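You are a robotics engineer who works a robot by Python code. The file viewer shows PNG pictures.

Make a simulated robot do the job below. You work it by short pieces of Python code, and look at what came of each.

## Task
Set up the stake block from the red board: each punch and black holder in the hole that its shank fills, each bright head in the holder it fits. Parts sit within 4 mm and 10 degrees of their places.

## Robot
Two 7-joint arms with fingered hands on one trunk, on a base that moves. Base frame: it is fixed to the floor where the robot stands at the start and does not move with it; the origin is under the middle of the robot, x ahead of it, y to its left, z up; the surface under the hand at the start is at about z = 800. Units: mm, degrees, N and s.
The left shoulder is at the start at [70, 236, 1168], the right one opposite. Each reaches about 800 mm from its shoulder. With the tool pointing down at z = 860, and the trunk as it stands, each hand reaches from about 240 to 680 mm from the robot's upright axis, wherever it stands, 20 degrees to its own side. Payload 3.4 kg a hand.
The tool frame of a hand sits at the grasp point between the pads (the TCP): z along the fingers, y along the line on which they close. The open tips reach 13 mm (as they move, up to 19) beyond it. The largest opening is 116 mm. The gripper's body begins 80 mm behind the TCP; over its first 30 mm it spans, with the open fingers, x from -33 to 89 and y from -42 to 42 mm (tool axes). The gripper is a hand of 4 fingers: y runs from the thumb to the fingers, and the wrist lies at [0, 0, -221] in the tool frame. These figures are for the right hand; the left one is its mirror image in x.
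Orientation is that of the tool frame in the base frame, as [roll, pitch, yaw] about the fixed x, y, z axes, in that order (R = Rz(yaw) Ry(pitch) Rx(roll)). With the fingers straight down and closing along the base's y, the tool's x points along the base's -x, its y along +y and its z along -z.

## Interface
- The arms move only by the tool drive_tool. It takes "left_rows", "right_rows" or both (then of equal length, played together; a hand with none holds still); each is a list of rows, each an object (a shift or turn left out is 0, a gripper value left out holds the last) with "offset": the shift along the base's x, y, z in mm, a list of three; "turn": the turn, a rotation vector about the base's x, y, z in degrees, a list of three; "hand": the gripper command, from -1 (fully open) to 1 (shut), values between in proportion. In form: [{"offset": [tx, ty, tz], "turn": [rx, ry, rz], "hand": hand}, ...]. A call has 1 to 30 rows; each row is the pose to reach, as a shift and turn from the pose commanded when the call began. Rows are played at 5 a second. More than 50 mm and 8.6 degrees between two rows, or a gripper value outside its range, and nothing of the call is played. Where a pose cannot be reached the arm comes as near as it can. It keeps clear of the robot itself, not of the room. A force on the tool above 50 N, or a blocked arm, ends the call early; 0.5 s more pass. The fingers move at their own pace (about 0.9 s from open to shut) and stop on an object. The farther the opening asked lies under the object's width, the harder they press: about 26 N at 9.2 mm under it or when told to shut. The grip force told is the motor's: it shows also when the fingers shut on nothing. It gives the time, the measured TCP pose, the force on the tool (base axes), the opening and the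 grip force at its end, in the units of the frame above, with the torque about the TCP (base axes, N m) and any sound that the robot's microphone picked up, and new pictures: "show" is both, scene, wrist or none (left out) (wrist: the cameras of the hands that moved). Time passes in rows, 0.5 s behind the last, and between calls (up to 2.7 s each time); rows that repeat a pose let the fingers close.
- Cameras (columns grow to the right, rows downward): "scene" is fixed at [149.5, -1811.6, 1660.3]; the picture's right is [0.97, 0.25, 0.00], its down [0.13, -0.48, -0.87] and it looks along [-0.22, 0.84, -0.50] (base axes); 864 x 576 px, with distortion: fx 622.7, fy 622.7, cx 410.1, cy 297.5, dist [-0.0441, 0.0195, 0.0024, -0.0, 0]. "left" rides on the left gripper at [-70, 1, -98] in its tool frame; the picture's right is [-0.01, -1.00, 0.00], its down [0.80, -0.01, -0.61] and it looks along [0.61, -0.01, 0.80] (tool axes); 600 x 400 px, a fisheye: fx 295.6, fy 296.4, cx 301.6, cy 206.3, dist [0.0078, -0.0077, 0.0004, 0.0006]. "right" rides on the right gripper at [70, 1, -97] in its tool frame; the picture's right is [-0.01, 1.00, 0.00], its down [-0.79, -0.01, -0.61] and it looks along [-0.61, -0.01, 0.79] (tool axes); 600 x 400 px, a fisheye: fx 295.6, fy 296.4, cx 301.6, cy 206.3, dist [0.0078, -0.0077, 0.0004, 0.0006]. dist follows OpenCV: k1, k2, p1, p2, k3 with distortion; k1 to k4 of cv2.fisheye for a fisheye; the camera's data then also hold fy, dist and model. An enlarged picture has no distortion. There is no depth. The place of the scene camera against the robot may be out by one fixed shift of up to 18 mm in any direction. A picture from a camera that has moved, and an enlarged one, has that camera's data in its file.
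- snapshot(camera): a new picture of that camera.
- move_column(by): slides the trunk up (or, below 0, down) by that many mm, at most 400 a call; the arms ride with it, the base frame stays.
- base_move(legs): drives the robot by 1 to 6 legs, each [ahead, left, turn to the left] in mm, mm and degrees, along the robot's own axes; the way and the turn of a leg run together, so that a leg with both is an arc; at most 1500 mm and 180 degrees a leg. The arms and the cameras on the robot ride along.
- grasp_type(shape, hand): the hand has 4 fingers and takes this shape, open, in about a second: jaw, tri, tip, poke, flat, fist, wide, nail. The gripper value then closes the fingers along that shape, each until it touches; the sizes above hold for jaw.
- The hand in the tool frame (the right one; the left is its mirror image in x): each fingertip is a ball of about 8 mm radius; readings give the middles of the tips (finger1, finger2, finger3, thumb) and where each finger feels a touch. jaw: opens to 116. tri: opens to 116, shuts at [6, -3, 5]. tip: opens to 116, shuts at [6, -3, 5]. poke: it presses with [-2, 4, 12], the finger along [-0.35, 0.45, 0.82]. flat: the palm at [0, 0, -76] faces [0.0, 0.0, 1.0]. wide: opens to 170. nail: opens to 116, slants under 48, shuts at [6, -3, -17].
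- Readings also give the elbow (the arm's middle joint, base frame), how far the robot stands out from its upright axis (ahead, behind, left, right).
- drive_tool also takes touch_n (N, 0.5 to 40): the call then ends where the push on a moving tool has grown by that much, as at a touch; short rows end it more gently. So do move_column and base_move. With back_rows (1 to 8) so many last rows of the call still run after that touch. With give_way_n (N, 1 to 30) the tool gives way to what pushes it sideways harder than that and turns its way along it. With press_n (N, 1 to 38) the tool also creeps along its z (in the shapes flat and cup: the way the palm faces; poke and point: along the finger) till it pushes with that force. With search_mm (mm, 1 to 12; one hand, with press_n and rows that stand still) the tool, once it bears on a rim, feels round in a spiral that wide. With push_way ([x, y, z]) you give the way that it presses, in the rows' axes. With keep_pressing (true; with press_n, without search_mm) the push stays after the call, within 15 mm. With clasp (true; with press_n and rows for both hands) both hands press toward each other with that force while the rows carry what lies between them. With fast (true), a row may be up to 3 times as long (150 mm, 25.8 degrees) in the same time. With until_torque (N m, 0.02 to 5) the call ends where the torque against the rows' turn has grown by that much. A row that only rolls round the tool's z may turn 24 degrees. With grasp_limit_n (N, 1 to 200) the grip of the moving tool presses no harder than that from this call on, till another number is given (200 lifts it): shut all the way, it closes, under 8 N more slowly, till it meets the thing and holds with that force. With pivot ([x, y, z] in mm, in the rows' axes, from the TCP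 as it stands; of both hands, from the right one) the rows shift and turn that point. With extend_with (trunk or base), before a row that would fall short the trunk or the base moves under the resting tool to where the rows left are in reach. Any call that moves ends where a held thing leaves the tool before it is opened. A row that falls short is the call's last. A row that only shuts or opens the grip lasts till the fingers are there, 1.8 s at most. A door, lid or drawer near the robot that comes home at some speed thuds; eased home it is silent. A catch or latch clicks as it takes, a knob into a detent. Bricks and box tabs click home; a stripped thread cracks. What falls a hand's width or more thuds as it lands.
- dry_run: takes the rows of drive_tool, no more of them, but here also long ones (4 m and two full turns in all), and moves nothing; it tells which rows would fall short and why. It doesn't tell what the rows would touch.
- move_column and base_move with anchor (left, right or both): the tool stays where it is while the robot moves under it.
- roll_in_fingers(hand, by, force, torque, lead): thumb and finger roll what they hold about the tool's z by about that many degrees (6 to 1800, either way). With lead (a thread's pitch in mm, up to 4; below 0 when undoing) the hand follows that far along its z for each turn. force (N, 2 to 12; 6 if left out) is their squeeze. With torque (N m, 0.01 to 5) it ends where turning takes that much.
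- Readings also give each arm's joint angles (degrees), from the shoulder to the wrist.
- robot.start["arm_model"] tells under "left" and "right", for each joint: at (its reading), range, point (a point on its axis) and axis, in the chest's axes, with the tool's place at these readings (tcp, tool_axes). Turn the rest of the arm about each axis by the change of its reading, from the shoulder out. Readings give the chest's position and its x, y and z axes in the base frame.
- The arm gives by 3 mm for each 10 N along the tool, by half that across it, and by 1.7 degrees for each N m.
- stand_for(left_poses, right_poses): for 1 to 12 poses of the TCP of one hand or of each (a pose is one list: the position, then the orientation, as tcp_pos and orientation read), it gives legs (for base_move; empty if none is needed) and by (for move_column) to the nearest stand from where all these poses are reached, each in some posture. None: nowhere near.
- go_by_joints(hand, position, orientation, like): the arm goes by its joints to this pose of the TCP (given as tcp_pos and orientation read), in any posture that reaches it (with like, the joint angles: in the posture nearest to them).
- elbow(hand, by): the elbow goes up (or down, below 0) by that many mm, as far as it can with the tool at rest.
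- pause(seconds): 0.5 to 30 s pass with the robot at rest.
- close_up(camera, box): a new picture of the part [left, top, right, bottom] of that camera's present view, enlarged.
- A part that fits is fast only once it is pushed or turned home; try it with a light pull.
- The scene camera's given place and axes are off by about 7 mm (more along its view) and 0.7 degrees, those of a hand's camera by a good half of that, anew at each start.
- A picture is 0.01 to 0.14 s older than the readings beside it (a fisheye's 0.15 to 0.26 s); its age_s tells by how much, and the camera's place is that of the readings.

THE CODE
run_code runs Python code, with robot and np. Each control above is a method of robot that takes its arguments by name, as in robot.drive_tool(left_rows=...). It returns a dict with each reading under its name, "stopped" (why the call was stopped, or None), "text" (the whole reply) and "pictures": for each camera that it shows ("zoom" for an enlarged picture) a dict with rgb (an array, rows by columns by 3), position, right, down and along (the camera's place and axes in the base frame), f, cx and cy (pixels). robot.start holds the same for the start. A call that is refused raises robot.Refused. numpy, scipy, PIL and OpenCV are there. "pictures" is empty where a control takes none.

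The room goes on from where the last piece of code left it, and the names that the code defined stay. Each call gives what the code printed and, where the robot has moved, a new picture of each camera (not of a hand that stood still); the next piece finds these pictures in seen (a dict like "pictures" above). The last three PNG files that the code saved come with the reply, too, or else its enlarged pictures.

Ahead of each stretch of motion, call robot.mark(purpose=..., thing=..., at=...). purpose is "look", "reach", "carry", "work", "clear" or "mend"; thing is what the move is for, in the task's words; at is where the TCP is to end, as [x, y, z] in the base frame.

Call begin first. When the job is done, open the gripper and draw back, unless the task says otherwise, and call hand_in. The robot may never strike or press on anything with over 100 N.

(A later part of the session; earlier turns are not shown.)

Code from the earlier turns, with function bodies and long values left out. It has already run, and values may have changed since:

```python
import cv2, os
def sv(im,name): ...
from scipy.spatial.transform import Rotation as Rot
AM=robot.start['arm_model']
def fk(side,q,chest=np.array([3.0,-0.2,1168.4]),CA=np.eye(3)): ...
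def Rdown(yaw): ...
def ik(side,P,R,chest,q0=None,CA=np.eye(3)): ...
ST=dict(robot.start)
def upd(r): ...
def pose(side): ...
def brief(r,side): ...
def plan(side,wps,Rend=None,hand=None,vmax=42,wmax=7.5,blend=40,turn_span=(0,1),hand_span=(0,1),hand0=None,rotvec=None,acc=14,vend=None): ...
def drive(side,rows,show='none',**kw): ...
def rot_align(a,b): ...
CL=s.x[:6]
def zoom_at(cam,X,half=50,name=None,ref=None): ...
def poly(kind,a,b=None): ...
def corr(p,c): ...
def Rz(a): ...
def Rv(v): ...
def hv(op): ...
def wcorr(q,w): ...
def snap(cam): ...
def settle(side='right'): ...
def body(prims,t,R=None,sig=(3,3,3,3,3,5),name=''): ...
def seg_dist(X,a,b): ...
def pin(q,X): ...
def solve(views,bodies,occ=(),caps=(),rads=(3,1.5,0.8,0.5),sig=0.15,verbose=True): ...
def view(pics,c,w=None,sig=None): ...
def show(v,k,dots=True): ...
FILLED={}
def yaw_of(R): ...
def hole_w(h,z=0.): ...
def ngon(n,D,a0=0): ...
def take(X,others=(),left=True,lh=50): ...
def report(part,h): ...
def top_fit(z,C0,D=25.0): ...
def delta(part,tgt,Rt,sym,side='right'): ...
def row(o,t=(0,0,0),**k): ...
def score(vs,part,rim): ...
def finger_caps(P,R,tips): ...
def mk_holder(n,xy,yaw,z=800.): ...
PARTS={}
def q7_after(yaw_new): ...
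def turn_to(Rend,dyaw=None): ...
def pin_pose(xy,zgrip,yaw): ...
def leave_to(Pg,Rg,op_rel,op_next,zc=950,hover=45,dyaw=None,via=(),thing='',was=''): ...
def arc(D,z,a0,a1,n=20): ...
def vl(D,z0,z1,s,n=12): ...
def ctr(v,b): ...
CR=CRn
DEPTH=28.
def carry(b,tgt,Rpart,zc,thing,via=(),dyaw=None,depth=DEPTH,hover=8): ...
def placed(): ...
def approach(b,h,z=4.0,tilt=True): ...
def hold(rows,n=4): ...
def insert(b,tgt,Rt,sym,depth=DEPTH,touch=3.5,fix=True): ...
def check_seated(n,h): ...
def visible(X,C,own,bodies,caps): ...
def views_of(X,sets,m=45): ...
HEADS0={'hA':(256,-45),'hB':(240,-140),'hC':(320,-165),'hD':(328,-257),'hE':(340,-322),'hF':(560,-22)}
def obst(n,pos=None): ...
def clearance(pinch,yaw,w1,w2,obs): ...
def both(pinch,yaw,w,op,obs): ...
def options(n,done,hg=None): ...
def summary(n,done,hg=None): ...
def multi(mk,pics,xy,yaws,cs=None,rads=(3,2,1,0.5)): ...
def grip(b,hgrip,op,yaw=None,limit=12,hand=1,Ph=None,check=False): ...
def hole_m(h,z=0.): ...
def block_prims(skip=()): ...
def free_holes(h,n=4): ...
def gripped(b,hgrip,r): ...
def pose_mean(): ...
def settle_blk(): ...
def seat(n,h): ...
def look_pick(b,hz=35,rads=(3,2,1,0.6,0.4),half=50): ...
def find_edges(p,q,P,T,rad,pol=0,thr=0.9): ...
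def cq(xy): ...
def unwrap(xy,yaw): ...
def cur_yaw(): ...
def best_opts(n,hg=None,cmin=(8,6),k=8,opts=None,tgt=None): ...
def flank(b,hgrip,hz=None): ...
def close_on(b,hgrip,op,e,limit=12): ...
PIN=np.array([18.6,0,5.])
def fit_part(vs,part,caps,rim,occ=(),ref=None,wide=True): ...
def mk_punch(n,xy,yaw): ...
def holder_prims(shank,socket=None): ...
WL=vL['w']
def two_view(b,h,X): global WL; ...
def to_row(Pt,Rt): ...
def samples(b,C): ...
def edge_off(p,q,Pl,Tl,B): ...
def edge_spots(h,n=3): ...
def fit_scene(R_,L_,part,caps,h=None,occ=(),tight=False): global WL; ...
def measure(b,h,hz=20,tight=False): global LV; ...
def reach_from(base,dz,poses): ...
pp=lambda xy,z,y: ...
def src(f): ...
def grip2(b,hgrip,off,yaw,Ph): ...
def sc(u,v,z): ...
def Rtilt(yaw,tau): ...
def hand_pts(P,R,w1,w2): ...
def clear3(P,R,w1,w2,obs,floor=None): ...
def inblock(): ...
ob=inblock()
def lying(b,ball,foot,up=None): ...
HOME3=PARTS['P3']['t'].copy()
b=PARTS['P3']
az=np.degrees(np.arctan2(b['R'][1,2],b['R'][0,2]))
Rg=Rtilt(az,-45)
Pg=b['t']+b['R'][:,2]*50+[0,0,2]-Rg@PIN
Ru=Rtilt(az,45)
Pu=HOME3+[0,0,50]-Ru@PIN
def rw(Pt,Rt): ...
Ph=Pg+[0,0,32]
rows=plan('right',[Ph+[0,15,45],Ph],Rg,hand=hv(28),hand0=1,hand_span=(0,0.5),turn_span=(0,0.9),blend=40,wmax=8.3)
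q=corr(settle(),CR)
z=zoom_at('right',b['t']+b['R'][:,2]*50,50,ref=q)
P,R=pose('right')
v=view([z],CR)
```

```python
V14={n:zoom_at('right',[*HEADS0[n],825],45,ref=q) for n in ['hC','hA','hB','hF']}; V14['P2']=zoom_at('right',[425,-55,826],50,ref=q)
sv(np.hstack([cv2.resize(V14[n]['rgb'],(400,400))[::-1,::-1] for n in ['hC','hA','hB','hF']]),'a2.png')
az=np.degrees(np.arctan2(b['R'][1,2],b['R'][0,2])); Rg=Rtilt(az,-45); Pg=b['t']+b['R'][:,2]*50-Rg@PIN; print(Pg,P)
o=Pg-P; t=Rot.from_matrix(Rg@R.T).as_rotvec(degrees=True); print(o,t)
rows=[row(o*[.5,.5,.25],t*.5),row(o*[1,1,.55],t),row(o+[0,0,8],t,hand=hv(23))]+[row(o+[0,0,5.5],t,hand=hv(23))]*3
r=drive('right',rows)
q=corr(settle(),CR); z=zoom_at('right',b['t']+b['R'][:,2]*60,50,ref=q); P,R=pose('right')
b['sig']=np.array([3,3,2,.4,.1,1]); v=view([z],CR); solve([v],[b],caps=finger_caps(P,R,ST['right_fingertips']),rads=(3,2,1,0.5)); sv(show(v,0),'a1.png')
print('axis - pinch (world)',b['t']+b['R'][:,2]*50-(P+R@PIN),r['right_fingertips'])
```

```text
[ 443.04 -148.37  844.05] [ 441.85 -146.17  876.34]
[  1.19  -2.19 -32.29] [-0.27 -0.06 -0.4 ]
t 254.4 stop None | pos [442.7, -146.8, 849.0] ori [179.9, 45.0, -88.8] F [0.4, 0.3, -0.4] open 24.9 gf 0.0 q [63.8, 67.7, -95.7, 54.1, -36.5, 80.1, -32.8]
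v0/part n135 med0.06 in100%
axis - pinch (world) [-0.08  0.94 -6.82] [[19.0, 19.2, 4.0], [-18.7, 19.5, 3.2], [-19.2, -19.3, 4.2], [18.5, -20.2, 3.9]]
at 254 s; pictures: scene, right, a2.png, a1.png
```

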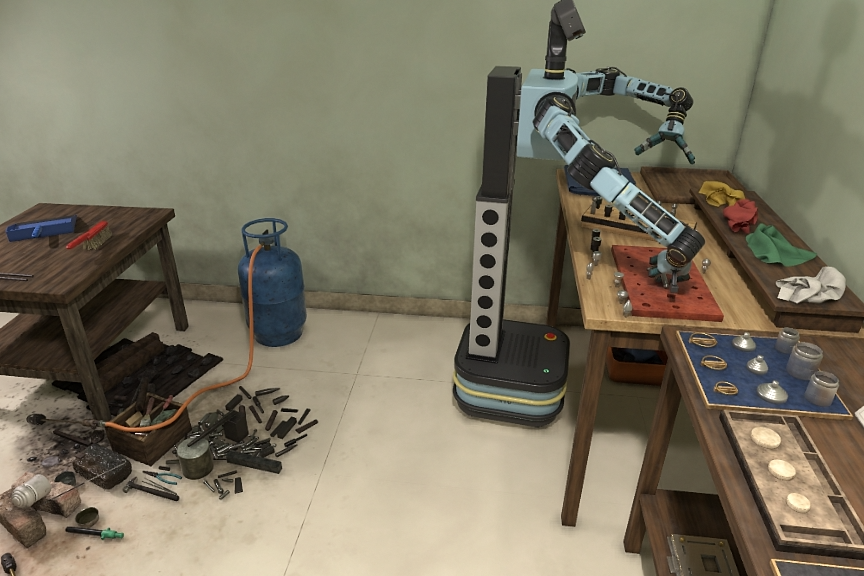

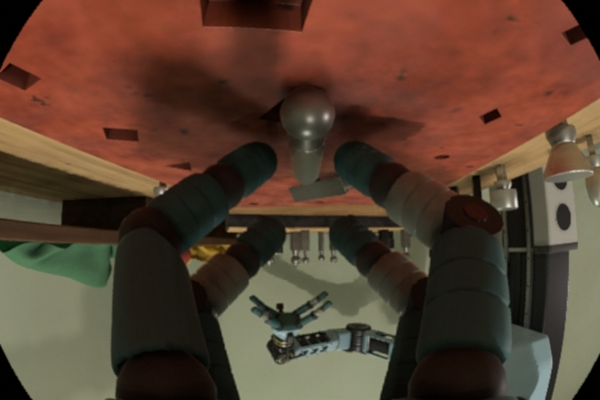

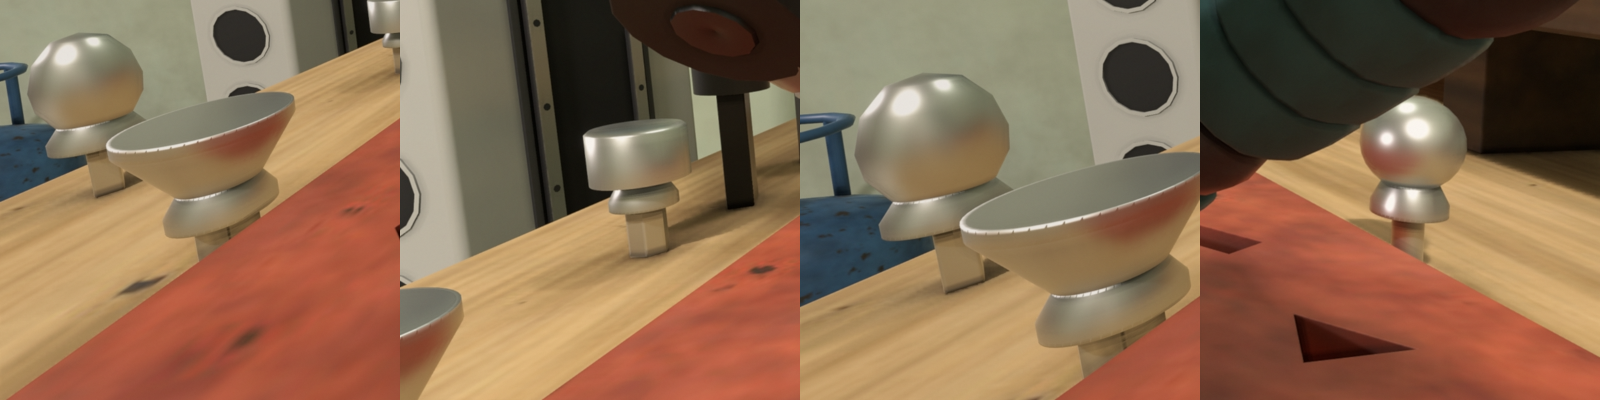

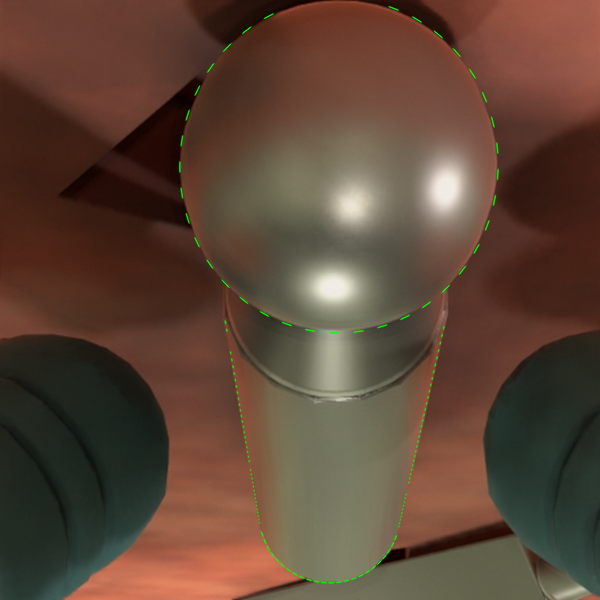

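```python
rows=[row([0,0,-z],hand=hv(19)) for z in (2,3.5,4.5,5.3,6,6.7,7.4,8.1,8.8)]
r=drive('right',rows,touch_n=1.5)
q=corr(settle(),CR); z=zoom_at('right',b['t']+b['R'][:,2]*60,50,ref=q); P,R=pose('right')
b['sig']=np.array([3,3,2,.4,.1,1]); v=view([z],CR); solve([v],[b],caps=finger_caps(P,R,ST['right_fingertips']),rads=(3,2,1,0.5)); sv(show(v,0),'a1.png')
print('axis - pinch (world)',b['t']+b['R'][:,2]*50-(P+R@PIN),r['right_fingertips'],r.get('right_touch'))
```

```text
t 256.0 stop stopped in row 5 (right hand): the force on the tool changed by as much as was asked; the commanded pose now lies on the row's line, as far along as the tool got | pos [441.6, -147.3, 845.5] ori [179.8, 45.0, -88.8] F [-0.3, 0.6, 0.6] open 18.9 gf 0.0 q [63.3, 67.2, -95.6, 53.3, -36.3, 80.1, -33.4]
v0/part n127 med0.02 in99%
axis - pinch (world) [ 1.96  2.46 -2.24] [[19.3, 17.7, 4.9], [-19.6, 16.9, 3.9], [-19.1, -16.6, 3.9], [17.7, -18.0, 4.6]] [None, None, None, [23.0, -19.8, 14.1]]
at 256 s; pictures: scene, right, a1.png
```

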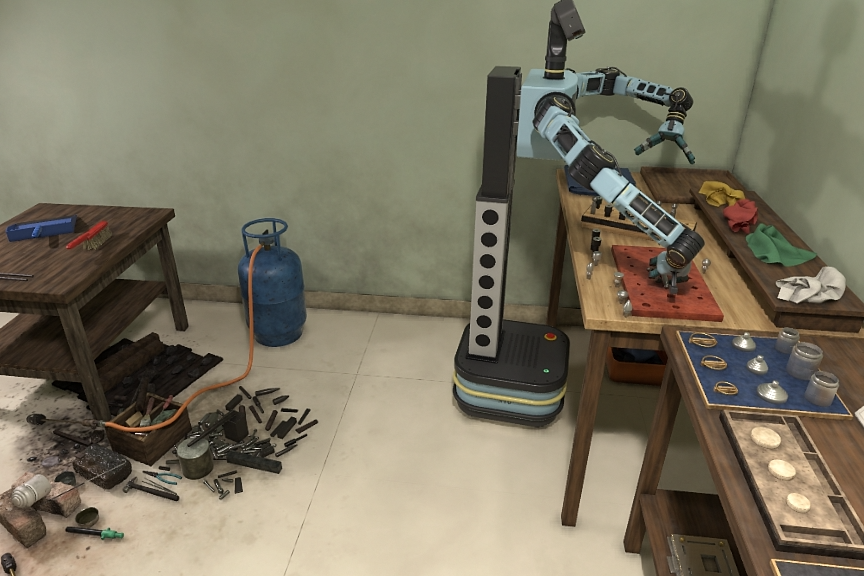

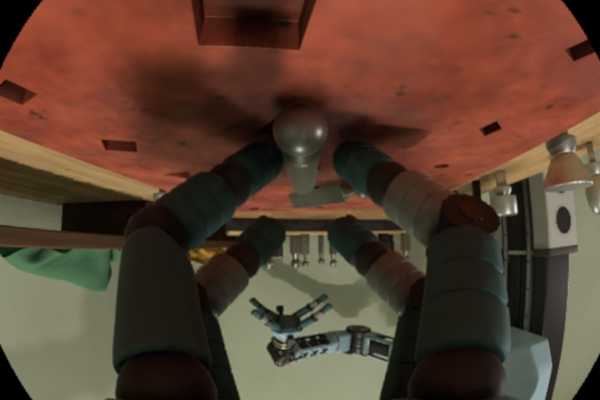

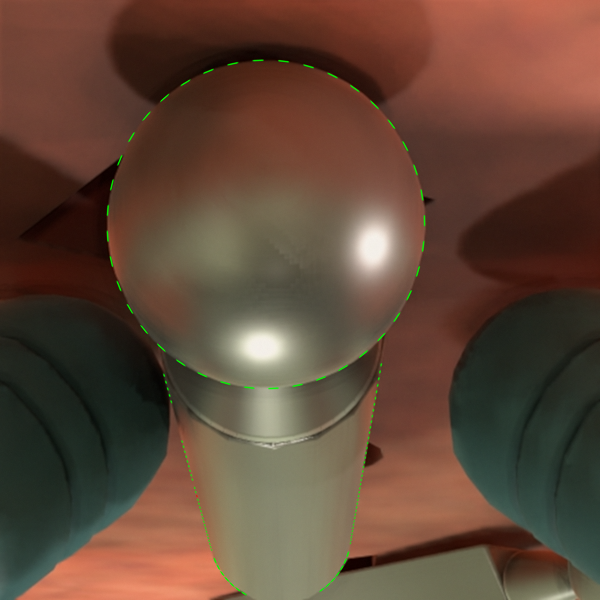

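```python
def inhand(b,h,hz=60,sig=(3,3,3,3,3,3),half=50,rads=(3,2,1,0.5),pic='a1.png'):
    q=corr(settle(),CR); P,R=pose('right')
    if 'inh' in b and b['inh'] is not None: b['t'],b['R']=P+R@b['inh'][0],R@b['inh'][1]
    zs=[zoom_at('right',b['t']+b['R'][:,2]*k,half,ref=q) for k in np.atleast_1d(hz)]
    b['sig']=np.array(sig,float); b['piv']=h; v=view(zs,CR); solve([v],[b],caps=finger_caps(P,R,ST['right_fingertips']),rads=rads)
    b['inh']=(R.T@(b['t']-P),R.T@b['R']); sv(np.hstack([show(v,k) for k in range(len(zs))]),pic)
    u=b['inh'][1][:,2]; d=b['inh'][0]-PIN; s=-d@u
    print('pinch at h',round(s,1),'axis off (tool)',d+s*u,'beta',round(np.degrees(np.arctan2(u[0],-u[2])),2),'side',round(np.degrees(u[1]),2),'foot',b['t'],b['sd']); return v
b['inh']=None
r=drive('right',[row([1,0,0],hand=1)]*2,grasp_limit_n=8); print(r['right_fingertips'],r.get('right_touch'))
v=inhand(b,50,sig=(3,2,2,1,.1,3))
r=drive('right',hold([row([0,0,3]),row([0,0,6])],3)); print(r['right_fingertips'],r.get('right_touch'))
v=inhand(b,50,sig=(3,2,2,5,.1,3))
```

```text
t 257.0 stop None | pos [443.3, -148.1, 846.5] ori [179.7, 45.0, -88.9] F [-0.6, -0.4, 3.7] open 6.0 gf 1.2 q [63.3, 66.8, -95.6, 52.6, -36.3, 80.3, -33.3]
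[[19.6, 15.5, 5.0], [-19.1, 7.7, 3.8], [-18.4, -8.3, 5.4], [18.4, -13.3, 5.1]] [[21.2, 14.2, 11.9], None, None, [20.1, -9.0, 8.6]]
v0/part n106 med0.03 in100%
pinch at h 52.4 axis off (tool) [1.79 0.77 1.75] beta 44.3 side 0.02 foot [ 440.78 -106.52  825.64] [0.02 0.22 0.07 0.06 0.1  0.03]
t 258.1 stop None | pos [442.9, -147.7, 851.0] ori [179.8, 45.0, -88.8] F [-0.8, 0.0, 1.8] open 4.9 gf 4.5 q [64.0, 67.6, -95.4, 54.0, -36.7, 80.4, -32.5]
[[19.6, 10.0, 3.7], [-19.1, 5.5, 3.9], [-18.6, -7.4, 4.0], [17.6, -9.6, 3.7]] [[22.2, 5.6, 7.2], None, None, [21.2, -5.3, 7.3]]
v0/part n38 med0.06 in92%
pinch at h 60.4 axis off (tool) [5.27 0.37 4.78] beta 42.17 side 0.29 foot [442.04 -97.72 825.07] [0.06 0.41 0.13 0.08 0.1  0.09]
at 258 s; pictures: scene, right, a1.png
```

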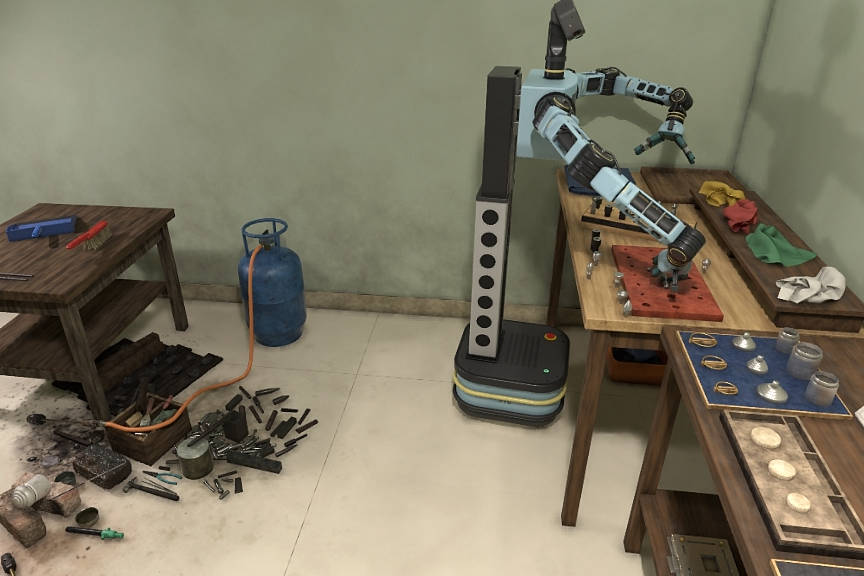

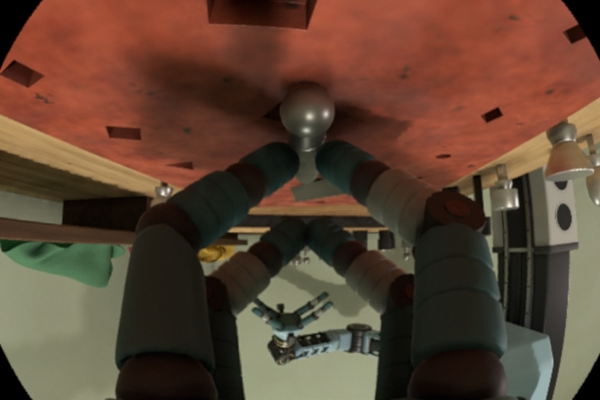

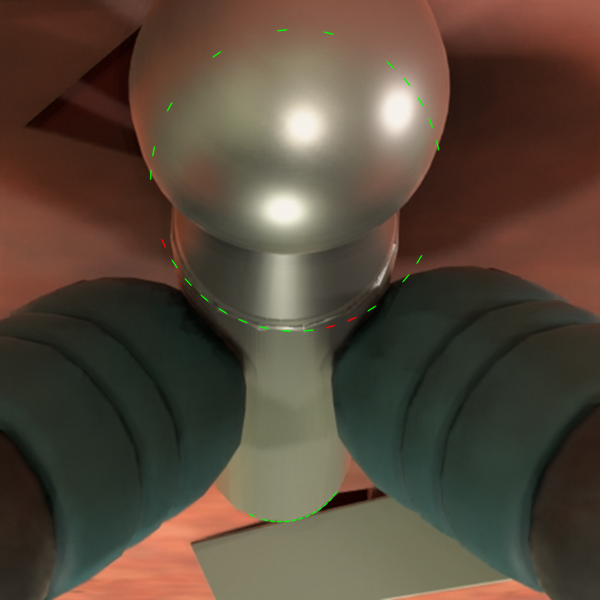

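```python
PIN2=np.array([-18.8,0,4.5])
b['inh']=None; lying(b,np.array([440.8,-106.5,826.4])+79*np.array([0.02,-1,0.014]),np.array([440.8,-106.5,826.4]))
def ikall(P,R,dz=0,base=(0,0),side='right',n=24,seed=0):
    rng=np.random.default_rng(seed); rg=np.array(AM[side]['range']); ch=np.array(ST['chest position'])+[base[0],base[1],dz]; out=[]
    for k in range(n):
        q0=np.array(ST[side+'_joint angles']) if k==0 else rg[:,0]+(rg[:,1]-rg[:,0])*rng.uniform(.2,.8,7)
        q,e=ik(side,P,R,ch,q0)
        if e<1.0: out.append((float(np.min(np.minimum(q-rg[:,0],rg[:,1]-q))),q,fk(side,q,ch)[2][3]))
    return sorted(out,key=lambda a:-a[0])
X=b['t']+b['R'][:,2]*52
print(ST['trunk travel left (down, up)'])
for dz in (0,-80,-150,-220):
    for tau in (62,68):
        Rg=Rtilt(91,tau); s=ikall(X-Rg@PIN2,Rg,dz,n=14); print(dz,tau,[(round(m),q.round().astype(int).tolist(),e.round().astype(int).tolist()) for m,q,e in s[:3]])
```

```text
[-722.0, 218.0]
0 62 []
0 68 []
-80 62 [(3, [37, 55, -24, 38, -67, 112, 154], [203, -178, 1020]), (1, [86, 57, -146, 38, 8, 100, 133], [239, -183, 1101]), (0, [84, 33, 141, 38, -102, -115, -64], [298, -124, 1093])]
-80 68 [(1, [68, 50, -134, 15, 15, 114, 134], [252, -156, 1045]), (0, [68, 50, -136, 16, -164, -114, -46], [252, -157, 1047]), (0, [55, 52, -67, 17, -40, 115, 142], [243, -160, 1038])]
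-150 62 [(0, [102, 31, 140, 51, -114, -115, -65], [304, -119, 1091]), (0, [33, 59, -12, 51, 114, -115, -12], [184, -192, 958]), (0, [33, 59, -12, 51, 114, -115, -12], [184, -192, 958])]
-150 68 [(0, [41, 61, -29, 43, 126, -115, -18], [195, -193, 972]), (0, [41, 61, -29, 43, -54, 115, 162], [195, -193, 972]), (0, [41, 61, -29, 43, 126, -115, -18], [195, -193, 972])]
-220 62 [(12, [-54, 114, 18, 57, -1, 101, 149], [193, -207, 1046]), (9, [-54, 135, -19, 57, -148, -106, -50], [247, -161, 1085]), (7, [-56, 139, -24, 57, 39, 108, 127], [259, -150, 1086])]
-220 68 [(3, [-63, 115, 22, 51, 5, 106, 146], [205, -203, 1032]), (3, [-61, 134, -17, 51, -141, -112, -50], [255, -163, 1062]), (0, [-63, 137, -23, 51, 44, 115, 127], [264, -154, 1062])]
at 258 s; pictures: none, as the robot has not moved
```

```python
r=drive('right',[row([0,0,0],hand=hv(20))])
r=drive('right',[row([0,0,-z]) for z in (1.5,2.7,3.6,4.3,5,5.6,6.2,6.8,7.4)],touch_n=1.2); print(r['right_fingertips'],r.get('right_touch'))
b['inh']=None; v=inhand(b,50,sig=(3,3,2,.4,.1,2))
```

```text
t 259.1 stop None | pos [442.9, -147.8, 850.5] ori [179.8, 45.0, -88.8] F [0.1, -0.4, -0.2] open 22.2 gf 0.0 q [63.9, 67.6, -95.4, 53.9, -36.7, 80.3, -32.6]
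t 261.6 stop stopped in row 9 (right hand): the force on the tool changed by as much as was asked; the commanded pose now lies on the row's line, as far along as the tool got | pos [442.9, -147.5, 846.7] ori [179.6, 44.8, -88.8] F [-0.8, -1.4, 2.2] open 18.9 gf 0.1 q [63.2, 66.8, -95.3, 52.7, -36.5, 80.3, -33.3]
[[18.3, 18.4, 4.8], [-19.1, 18.0, 5.5], [-18.9, -18.2, 4.0], [18.4, -18.3, 5.7]] [[23.2, 18.8, 14.1], None, None, None]
v0/part n139 med0.02 in99%
pinch at h 51.7 axis off (tool) [ 1.37 -1.2   1.35] beta 44.51 side 0.05 foot [ 443.06 -106.65  826.06] [0.02 0.2  0.06 0.05 0.1  0.03]
at 262 s; pictures: scene, right, a1.png
```

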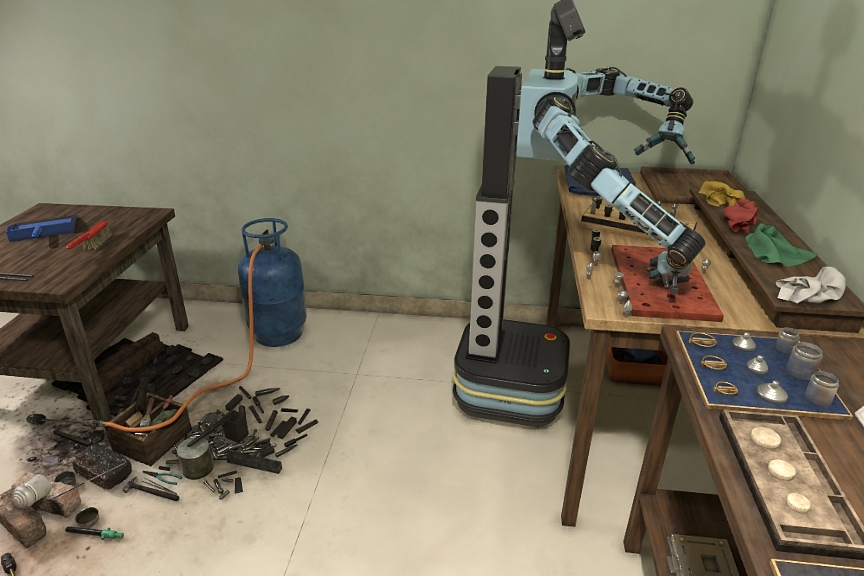

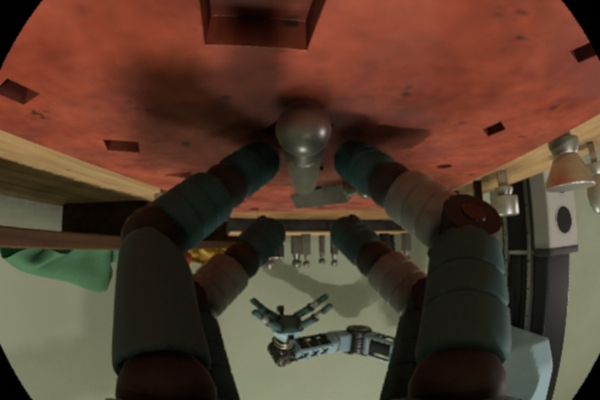

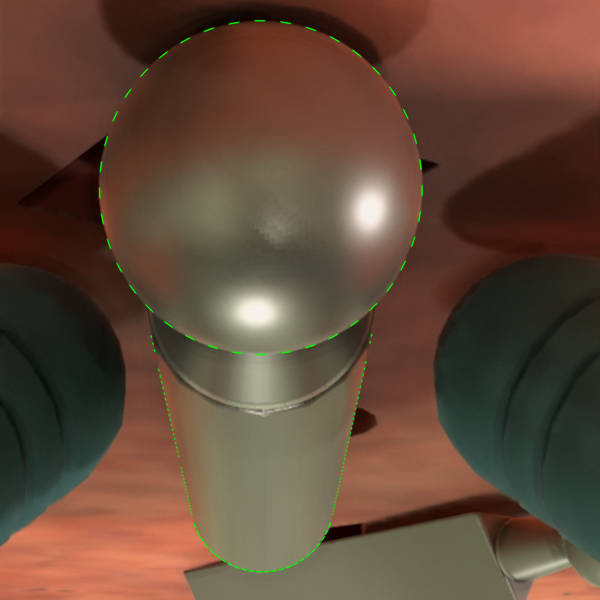

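```python
r=drive('right',[row([0,0,0],hand=1)]*5,grasp_limit_n=10); print(r['right_fingertips'],r.get('right_touch'))
v=inhand(b,50,sig=(3,2,2,1,.1,3))
```

```text
t 263.2 stop None | pos [443.5, -146.4, 846.1] ori [179.6, 45.0, -88.8] F [-1.6, -0.8, 2.3] open 5.4 gf 9.9 q [63.2, 66.6, -95.3, 52.5, -36.5, 80.4, -33.2]
[[19.4, 13.6, 5.3], [-19.5, 5.7, 4.1], [-18.5, -5.5, 4.0], [17.6, -11.3, 3.9]] [[20.9, 10.4, 7.0], None, None, [19.4, -5.1, 4.5]]
v0/part n84 med0.02 in100%
pinch at h 51.4 axis off (tool) [1.73 1.18 1.72] beta 44.43 side 0.71 foot [ 440.6  -106.68  826.91] [0.03 0.23 0.08 0.06 0.1  0.04]
at 263 s; pictures: scene, right, a1.png
```

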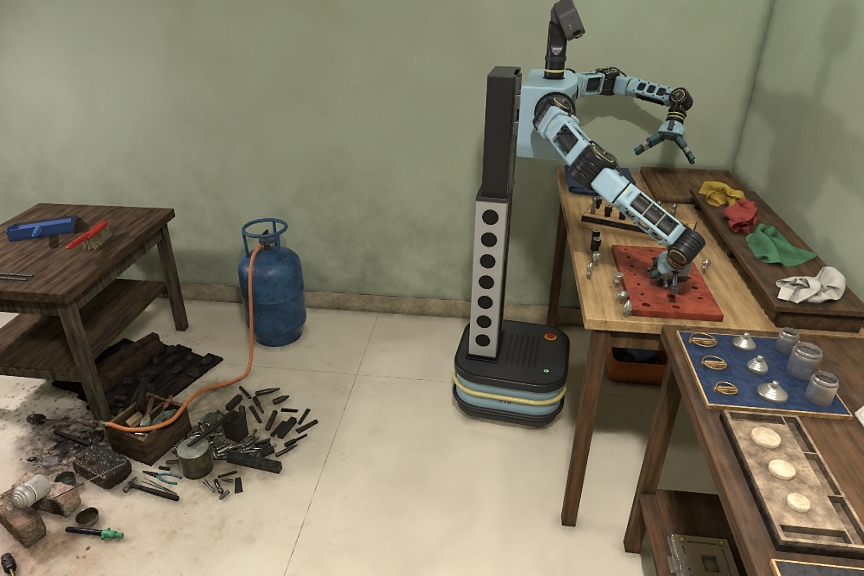

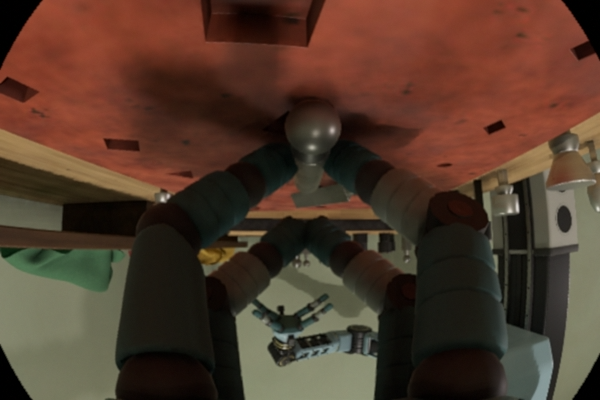

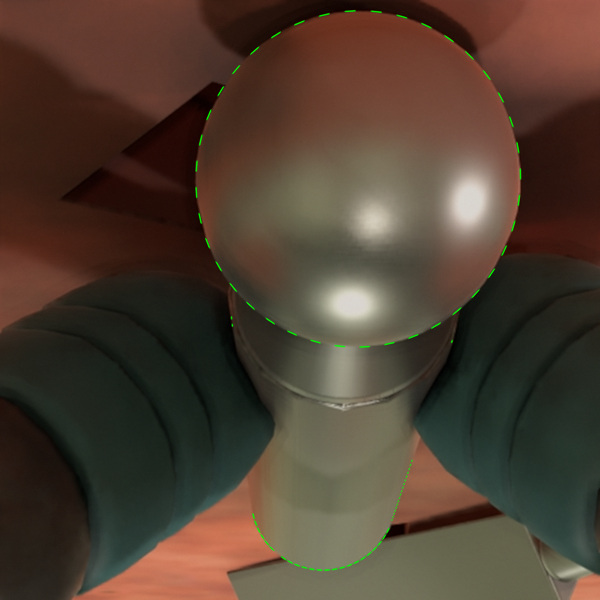

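```python
r=drive('right',hold([row([0,0,2]),row([0,0,4]),row([0,0,6])],2)); print(r['right_fingertips'],r.get('right_touch'))
v=inhand(b,50,sig=(3,2,3,5,.1,3),rads=(5,3,2,1,.5))
```

```text
t 265.0 stop None | pos [443.4, -148.4, 852.4] ori [179.8, 44.9, -88.8] F [0.1, -0.1, -1.5] open 4.8 gf 5.2 q [63.8, 67.8, -95.1, 54.2, -36.9, 80.3, -32.4]
[[19.4, 13.6, 5.3], [-19.5, 5.7, 4.1], [-19.0, -6.9, 5.0], [19.3, -11.8, 5.7]] [[20.2, 7.0, 5.4], None, None, [19.2, -5.6, 4.9]]
v0/part n82 med0.02 in99%
pinch at h 51.4 axis off (tool) [2.67 0.31 2.19] beta 39.34 side 1.42 foot [ 443.01 -107.37  826.31] [0.03 0.23 0.08 0.05 0.1  0.04]
at 265 s; pictures: scene, right, a1.png
```

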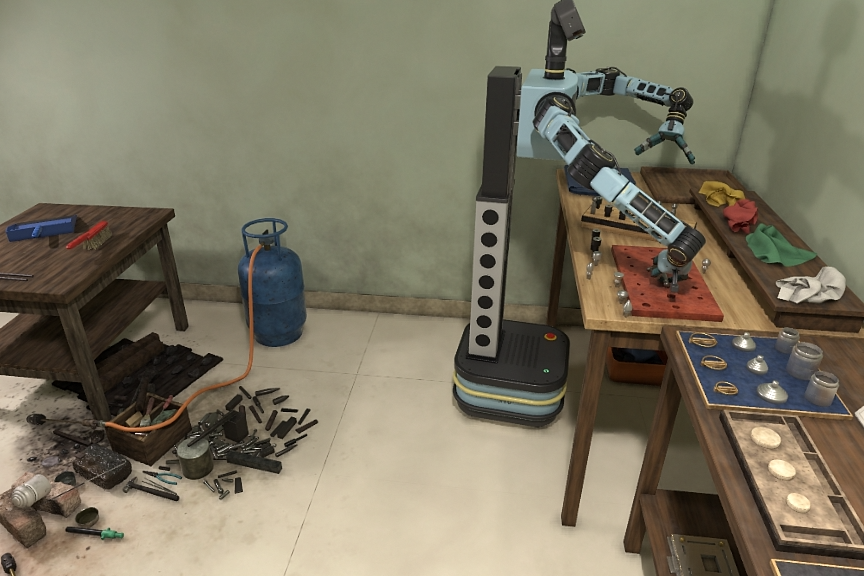

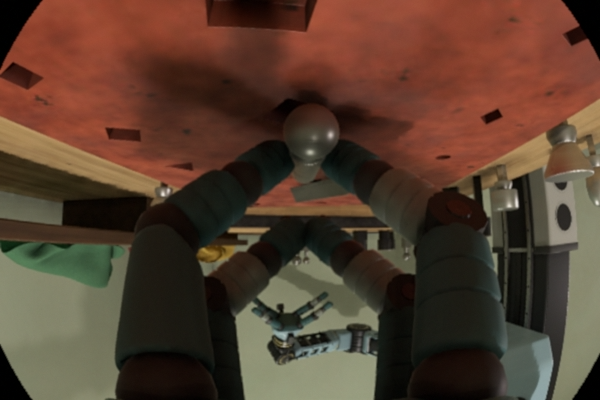

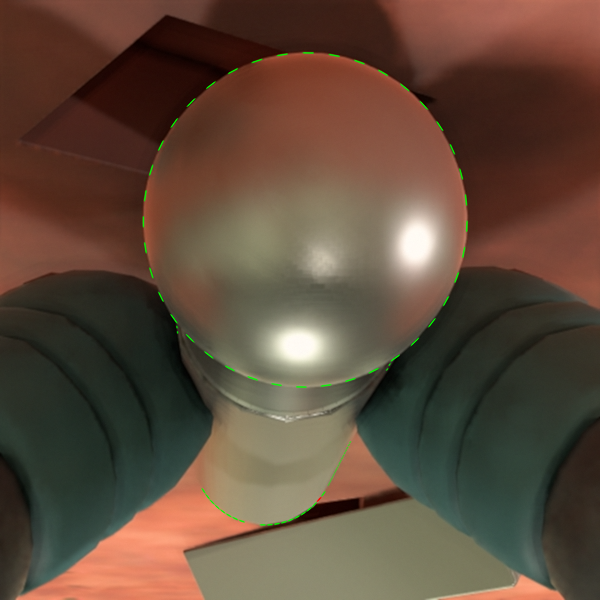

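```python
r=upd(robot.pause(seconds=2)); brief(r,'right'); print(r['right_fingertips'],r.get('right_touch'),r.get('right_mean force'))
v=inhand(b,50,sig=(3,2,3,5,.1,3),rads=(3,2,1,.5))
```

```text
t 267.0 stop None | pos [443.4, -148.4, 852.6] ori [179.8, 44.9, -88.8] F [0.1, -0.1, -1.1] open 4.8 gf 10.0 q [63.8, 67.8, -95.1, 54.3, -36.9, 80.3, -32.4]
[[18.9, 12.0, 5.1], [-19.5, 5.7, 4.1], [-19.1, -6.4, 3.6], [19.6, -11.2, 4.8]] [[20.0, 7.0, 5.2], None, None, [19.9, -5.9, 5.3]] [-0.01, -0.06, -0.85]
v0/part n64 med0.03 in95%
pinch at h 51.3 axis off (tool) [2.83 0.43 2.25] beta 38.42 side 1.01 foot [ 442.48 -107.56  825.61] [0.03 0.24 0.08 0.06 0.1  0.05]
at 267 s; pictures: scene, a1.png
```

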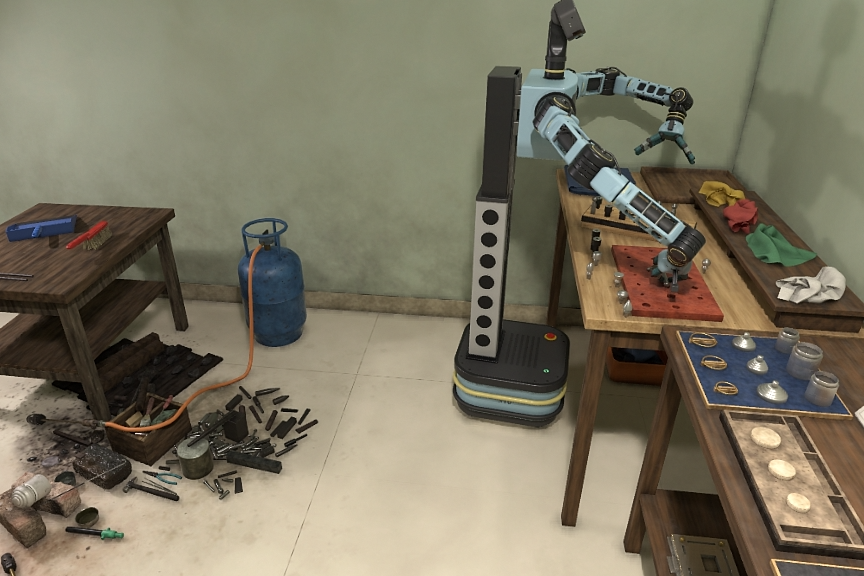

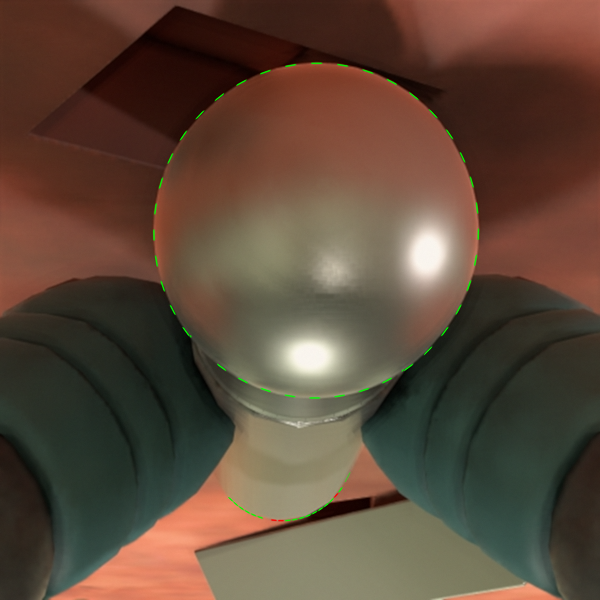

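```python
def tip_rows(b,E_loc,path):
    """path: list of (E world, elevation deg, azimuth deg); rigid motion of part and hand"""
    P,R=pose('right'); rows=[]; u0=b['R'][:,2]; E0=b['t']+b['R']@E_loc
    th0=np.degrees(np.arcsin(u0[2])); az0=np.degrees(np.arctan2(u0[1],u0[0]))
    for E,th,az in path:
        ax=np.array([np.sin(np.radians(az0)),-np.cos(np.radians(az0)),0]); dR=Rz(az-az0)@Rv(ax*(th-th0))
        rows.append(row(np.array(E)+dR@(P-E0)-P,Rot.from_matrix(dR).as_rotvec(degrees=True)))
    return rows
u=b['R'][:,2]; dn=np.array([0,0,-1.])+u*u[2]; dn/=np.linalg.norm(dn); E_loc=b['R'].T@dn*6.925; E0=b['t']+b['R']@E_loc
th0=np.degrees(np.arcsin(u[2])); az0=np.degrees(np.arctan2(u[1],u[0])); print(E0,th0,az0)
path=[]
for k,f in enumerate([.06,.16,.29,.43,.57,.71,.84,.94,1]):
    th=th0+(55-th0)*f; s=10.9+(3.5-10.9)*min(1,f*1.5); x=E0[0]+(440.7-E0[0])*min(1,f*1.5)
    path.append(([x,-117.7+s*np.cos(np.radians(th)),819.9-s*np.sin(np.radians(th))],th,az0))
rows=tip_rows(b,E_loc,path); print(robot.dry_run(right_rows=rows)['text'][:60])
r=drive('right',hold(rows,3)); print(r['right_fingertips'],r.get('right_touch'))
v=inhand(b,50,hz=(15,65),sig=(3,3,3,5,3,3),rads=(5,3,2,1,.5))
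```

```text
[ 442.49 -108.37  818.73] 6.6996192675197515 -89.61148632181738
every row is in reach
right fingertips at the last pose, as 
t 270.1 stop None | pos [441.8, -115.1, 869.1] ori [179.1, -3.2, -89.1] F [0.1, 0.2, -0.6] open 3.9 gf 10.2 q [79.7, 74.6, -99.8, 102.3, -99.8, 73.5, 28.9]
[[18.9, 12.0, 5.1], [-19.5, 5.7, 4.1], [-19.1, -6.4, 3.6], [17.4, -11.6, 4.6]] [[19.4, 6.5, 6.6], None, None, [19.2, -6.3, 6.0]]
v0/part n62 med0.04 in90%
pinch at h 52.0 axis off (tool) [2.82 0.3  2.33] beta 39.78 side -1.91 foot [ 438.89 -107.05  820.63] [0.03 0.11 0.23 0.11 1.75 2.43]
at 270 s; pictures: scene, right, a1.png
```

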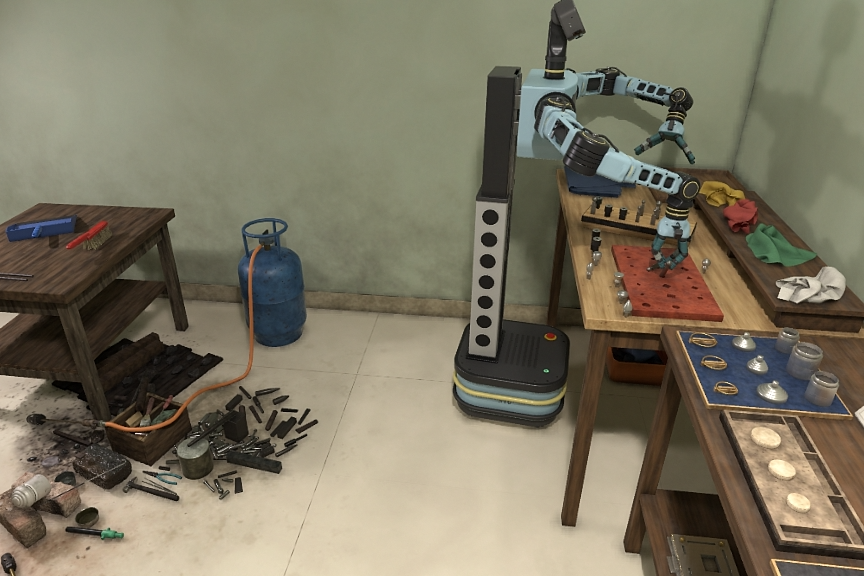

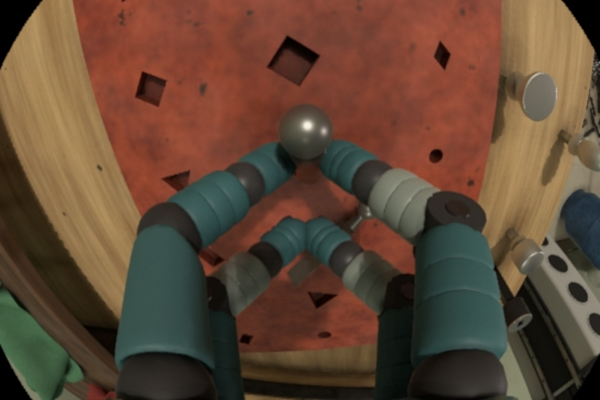

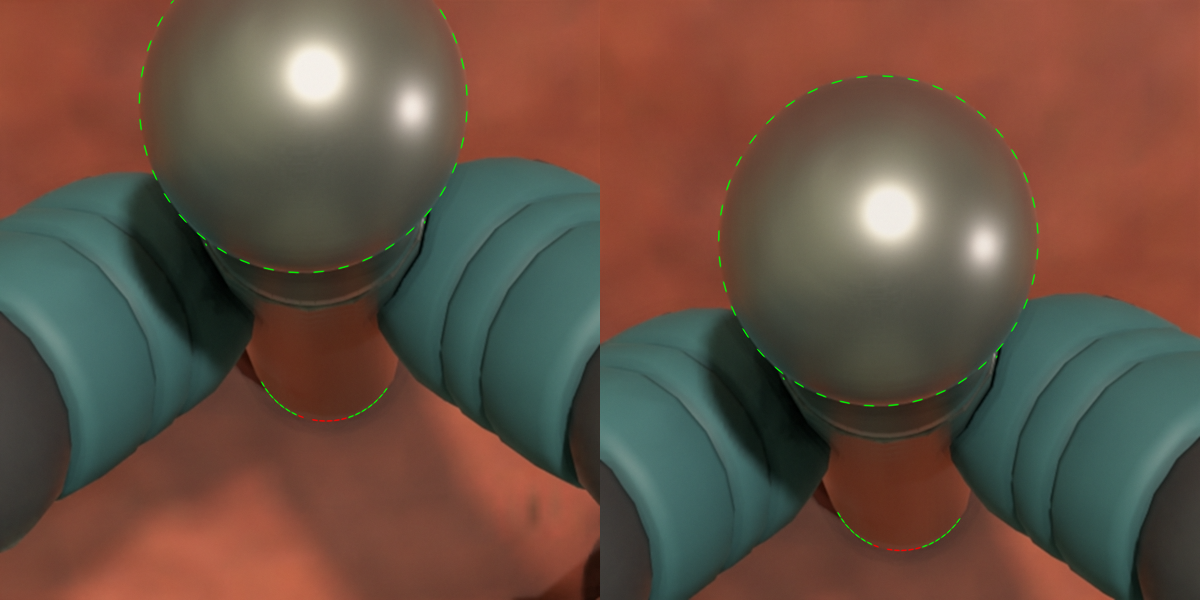

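```python
z1=zoom_at('scene',[452,-104,835],16); ql=wcorr(corr(snap('left'),CL),WL); z2=zoom_at('left',[440,-110,830],20,ref=ql)
sv(np.hstack([cv2.resize(z1['rgb'],(900,600)),z2['rgb'][::-1,::-1]]),'a1.png')
```

```text
at 270 s; pictures: a1.png
```

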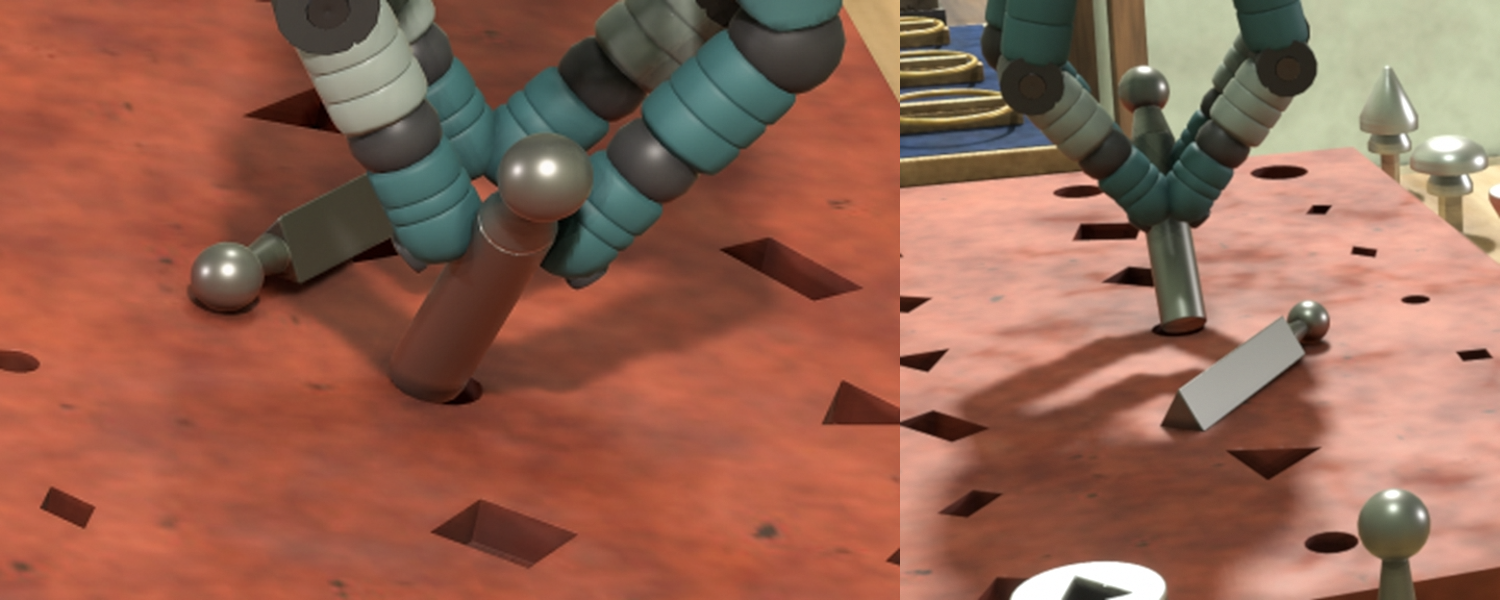

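```python
q=corr(settle(),CR); P,R=pose('right')
zA=zoom_at('right',[446.5,-167,819.5],40,ref=q); zB=zoom_at('right',[426.5,6,819.5],34,ref=q)
def hole_fit(z,kind,sizes,xy,yaws):
    best=None
    for a in sizes:
        for yw in yaws:
            h=body([('ring',poly(kind,a),0.,0)],[xy[0],xy[1],819.5],Rz(yw),(4,4,.05,.01,.01,10),'hole'); vv=view([z],CR)
            solve([vv],[h],rads=(3,1.5,.7,.4),verbose=False); e=np.concatenate([m[3] for m in vv['M']]); s=(np.abs(e)<0.15).sum()
            if best is None or s>best[0]: best=(s,a,h,vv)
    print(best[0],best[1],best[2]['t'],yaw_of(best[2]['R'])); return best[2],best[3]
hA_,vA=hole_fit(zA,'sq',(18.5,19,19.5,20),(446.5,-167),(0,22,45,67)); hB_,vB=hole_fit(zB,'tri',(24.5,25.5,26.5),(426.5,6),(0,30,60,90))
sv(np.hstack([show(vA,0),show(vB,0)]),'a1.png')
HP3=hA_['t']+(hB_['t']-hA_['t'])/3; print('hole',HP3,'E',b['t']+b['R']@E_loc,'foot',b['t'],b['R'][:,2])
```

```text
23 18.5 [ 447.56 -166.66  819.51] 57.62630369474878
24 25.5 [427.47   6.33 819.5 ] 18.626146877217508
hole [ 440.86 -109.    819.51] E [ 438.94 -112.62  816.52] foot [ 438.89 -107.05  820.63] [ 0.06 -0.59  0.8 ]
at 270 s; pictures: a1.png
```

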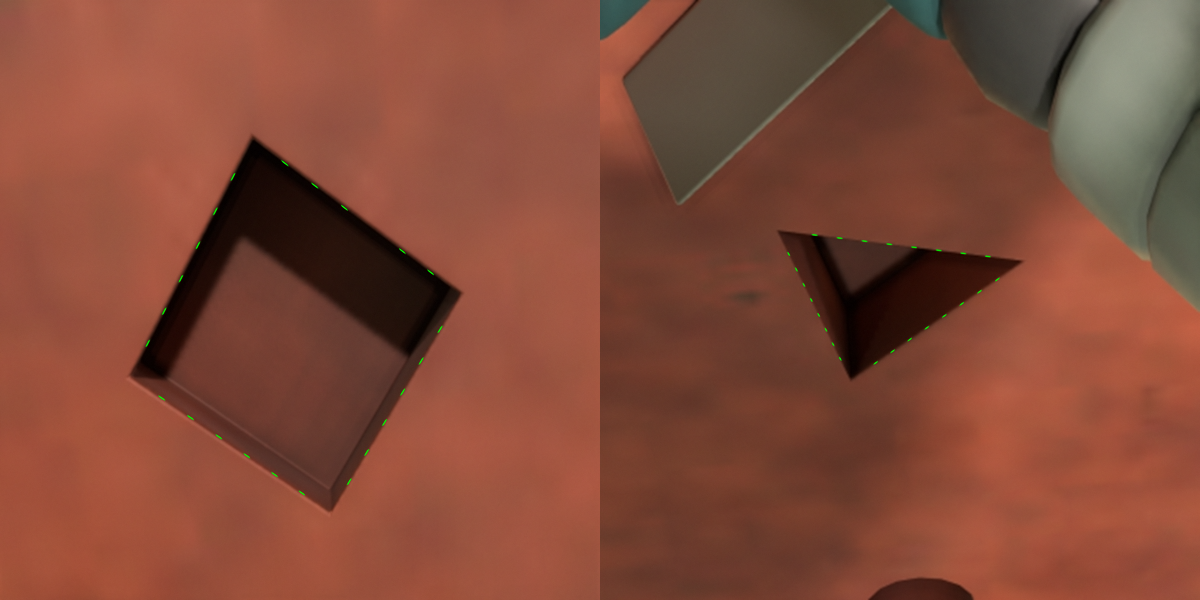

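```python
P,R=pose('right'); u0=b['R'][:,2]; F0=b['t'].copy(); rv=Rot.from_matrix(rot_align(u0,np.array([0,0,1.]))).as_rotvec(degrees=True); rows=[]
for f,z in zip([.08,.2,.34,.48,.62,.76,.89,1,1,1,1,1,1],[820.9,820.8,820.4,820,819.3,818.4,817.2,816,814.5,813,811.7,810.5,809.3]):
    F=np.r_[F0[:2]+(np.array([440.8,-108.9])-F0[:2])*min(1,f*2.2),z]; rows.append(row(F+Rv(rv*f)@(P-F0)-P,rv*f))
print(robot.dry_run(right_rows=rows)['text'][:30])
r=drive('right',rows,touch_n=2.5); print(r['right_fingertips'],r.get('right_touch'))
v=inhand(b,50,hz=(15,65),sig=(3,3,3,5,3,3),rads=(5,3,2,1,.5))
z1=zoom_at('scene',[452,-104,845],18); ql=wcorr(corr(snap('left'),CL),WL); z2=zoom_at('left',[440,-110,840],20,ref=ql)
sv(np.hstack([cv2.resize(z1['rgb'],(900,600)),z2['rgb'][::-1,::-1]]),'a2.png'); print(b['R'][:,2])
```

```text
every row is in reach
right fi
t 273.4 stop None | pos [441.1, -86.3, 853.8] ori [-177.5, -39.6, -90.4] F [0.5, 0.9, 1.1] open 4.2 gf 9.5 q [79.4, 52.0, -111.4, 105.5, -127.5, 97.1, 61.8]
[[18.9, 12.0, 5.1], [-19.5, 5.7, 4.1], [-19.1, -6.4, 3.6], [18.7, -10.9, 5.2]] [[19.8, 7.5, 6.5], None, None, [20.3, -6.1, 6.3]]
v0/part n63 med0.04 in100%
pinch at h 51.5 axis off (tool) [3.11 0.51 2.59] beta 39.81 side -0.75 foot [ 442.45 -108.82  810.8 ] [0.03 0.06 0.25 0.06 0.05 3.  ]
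[-0.02 -0.    1.  ]
at 273 s; pictures: scene, right, a1.png, a2.png
```

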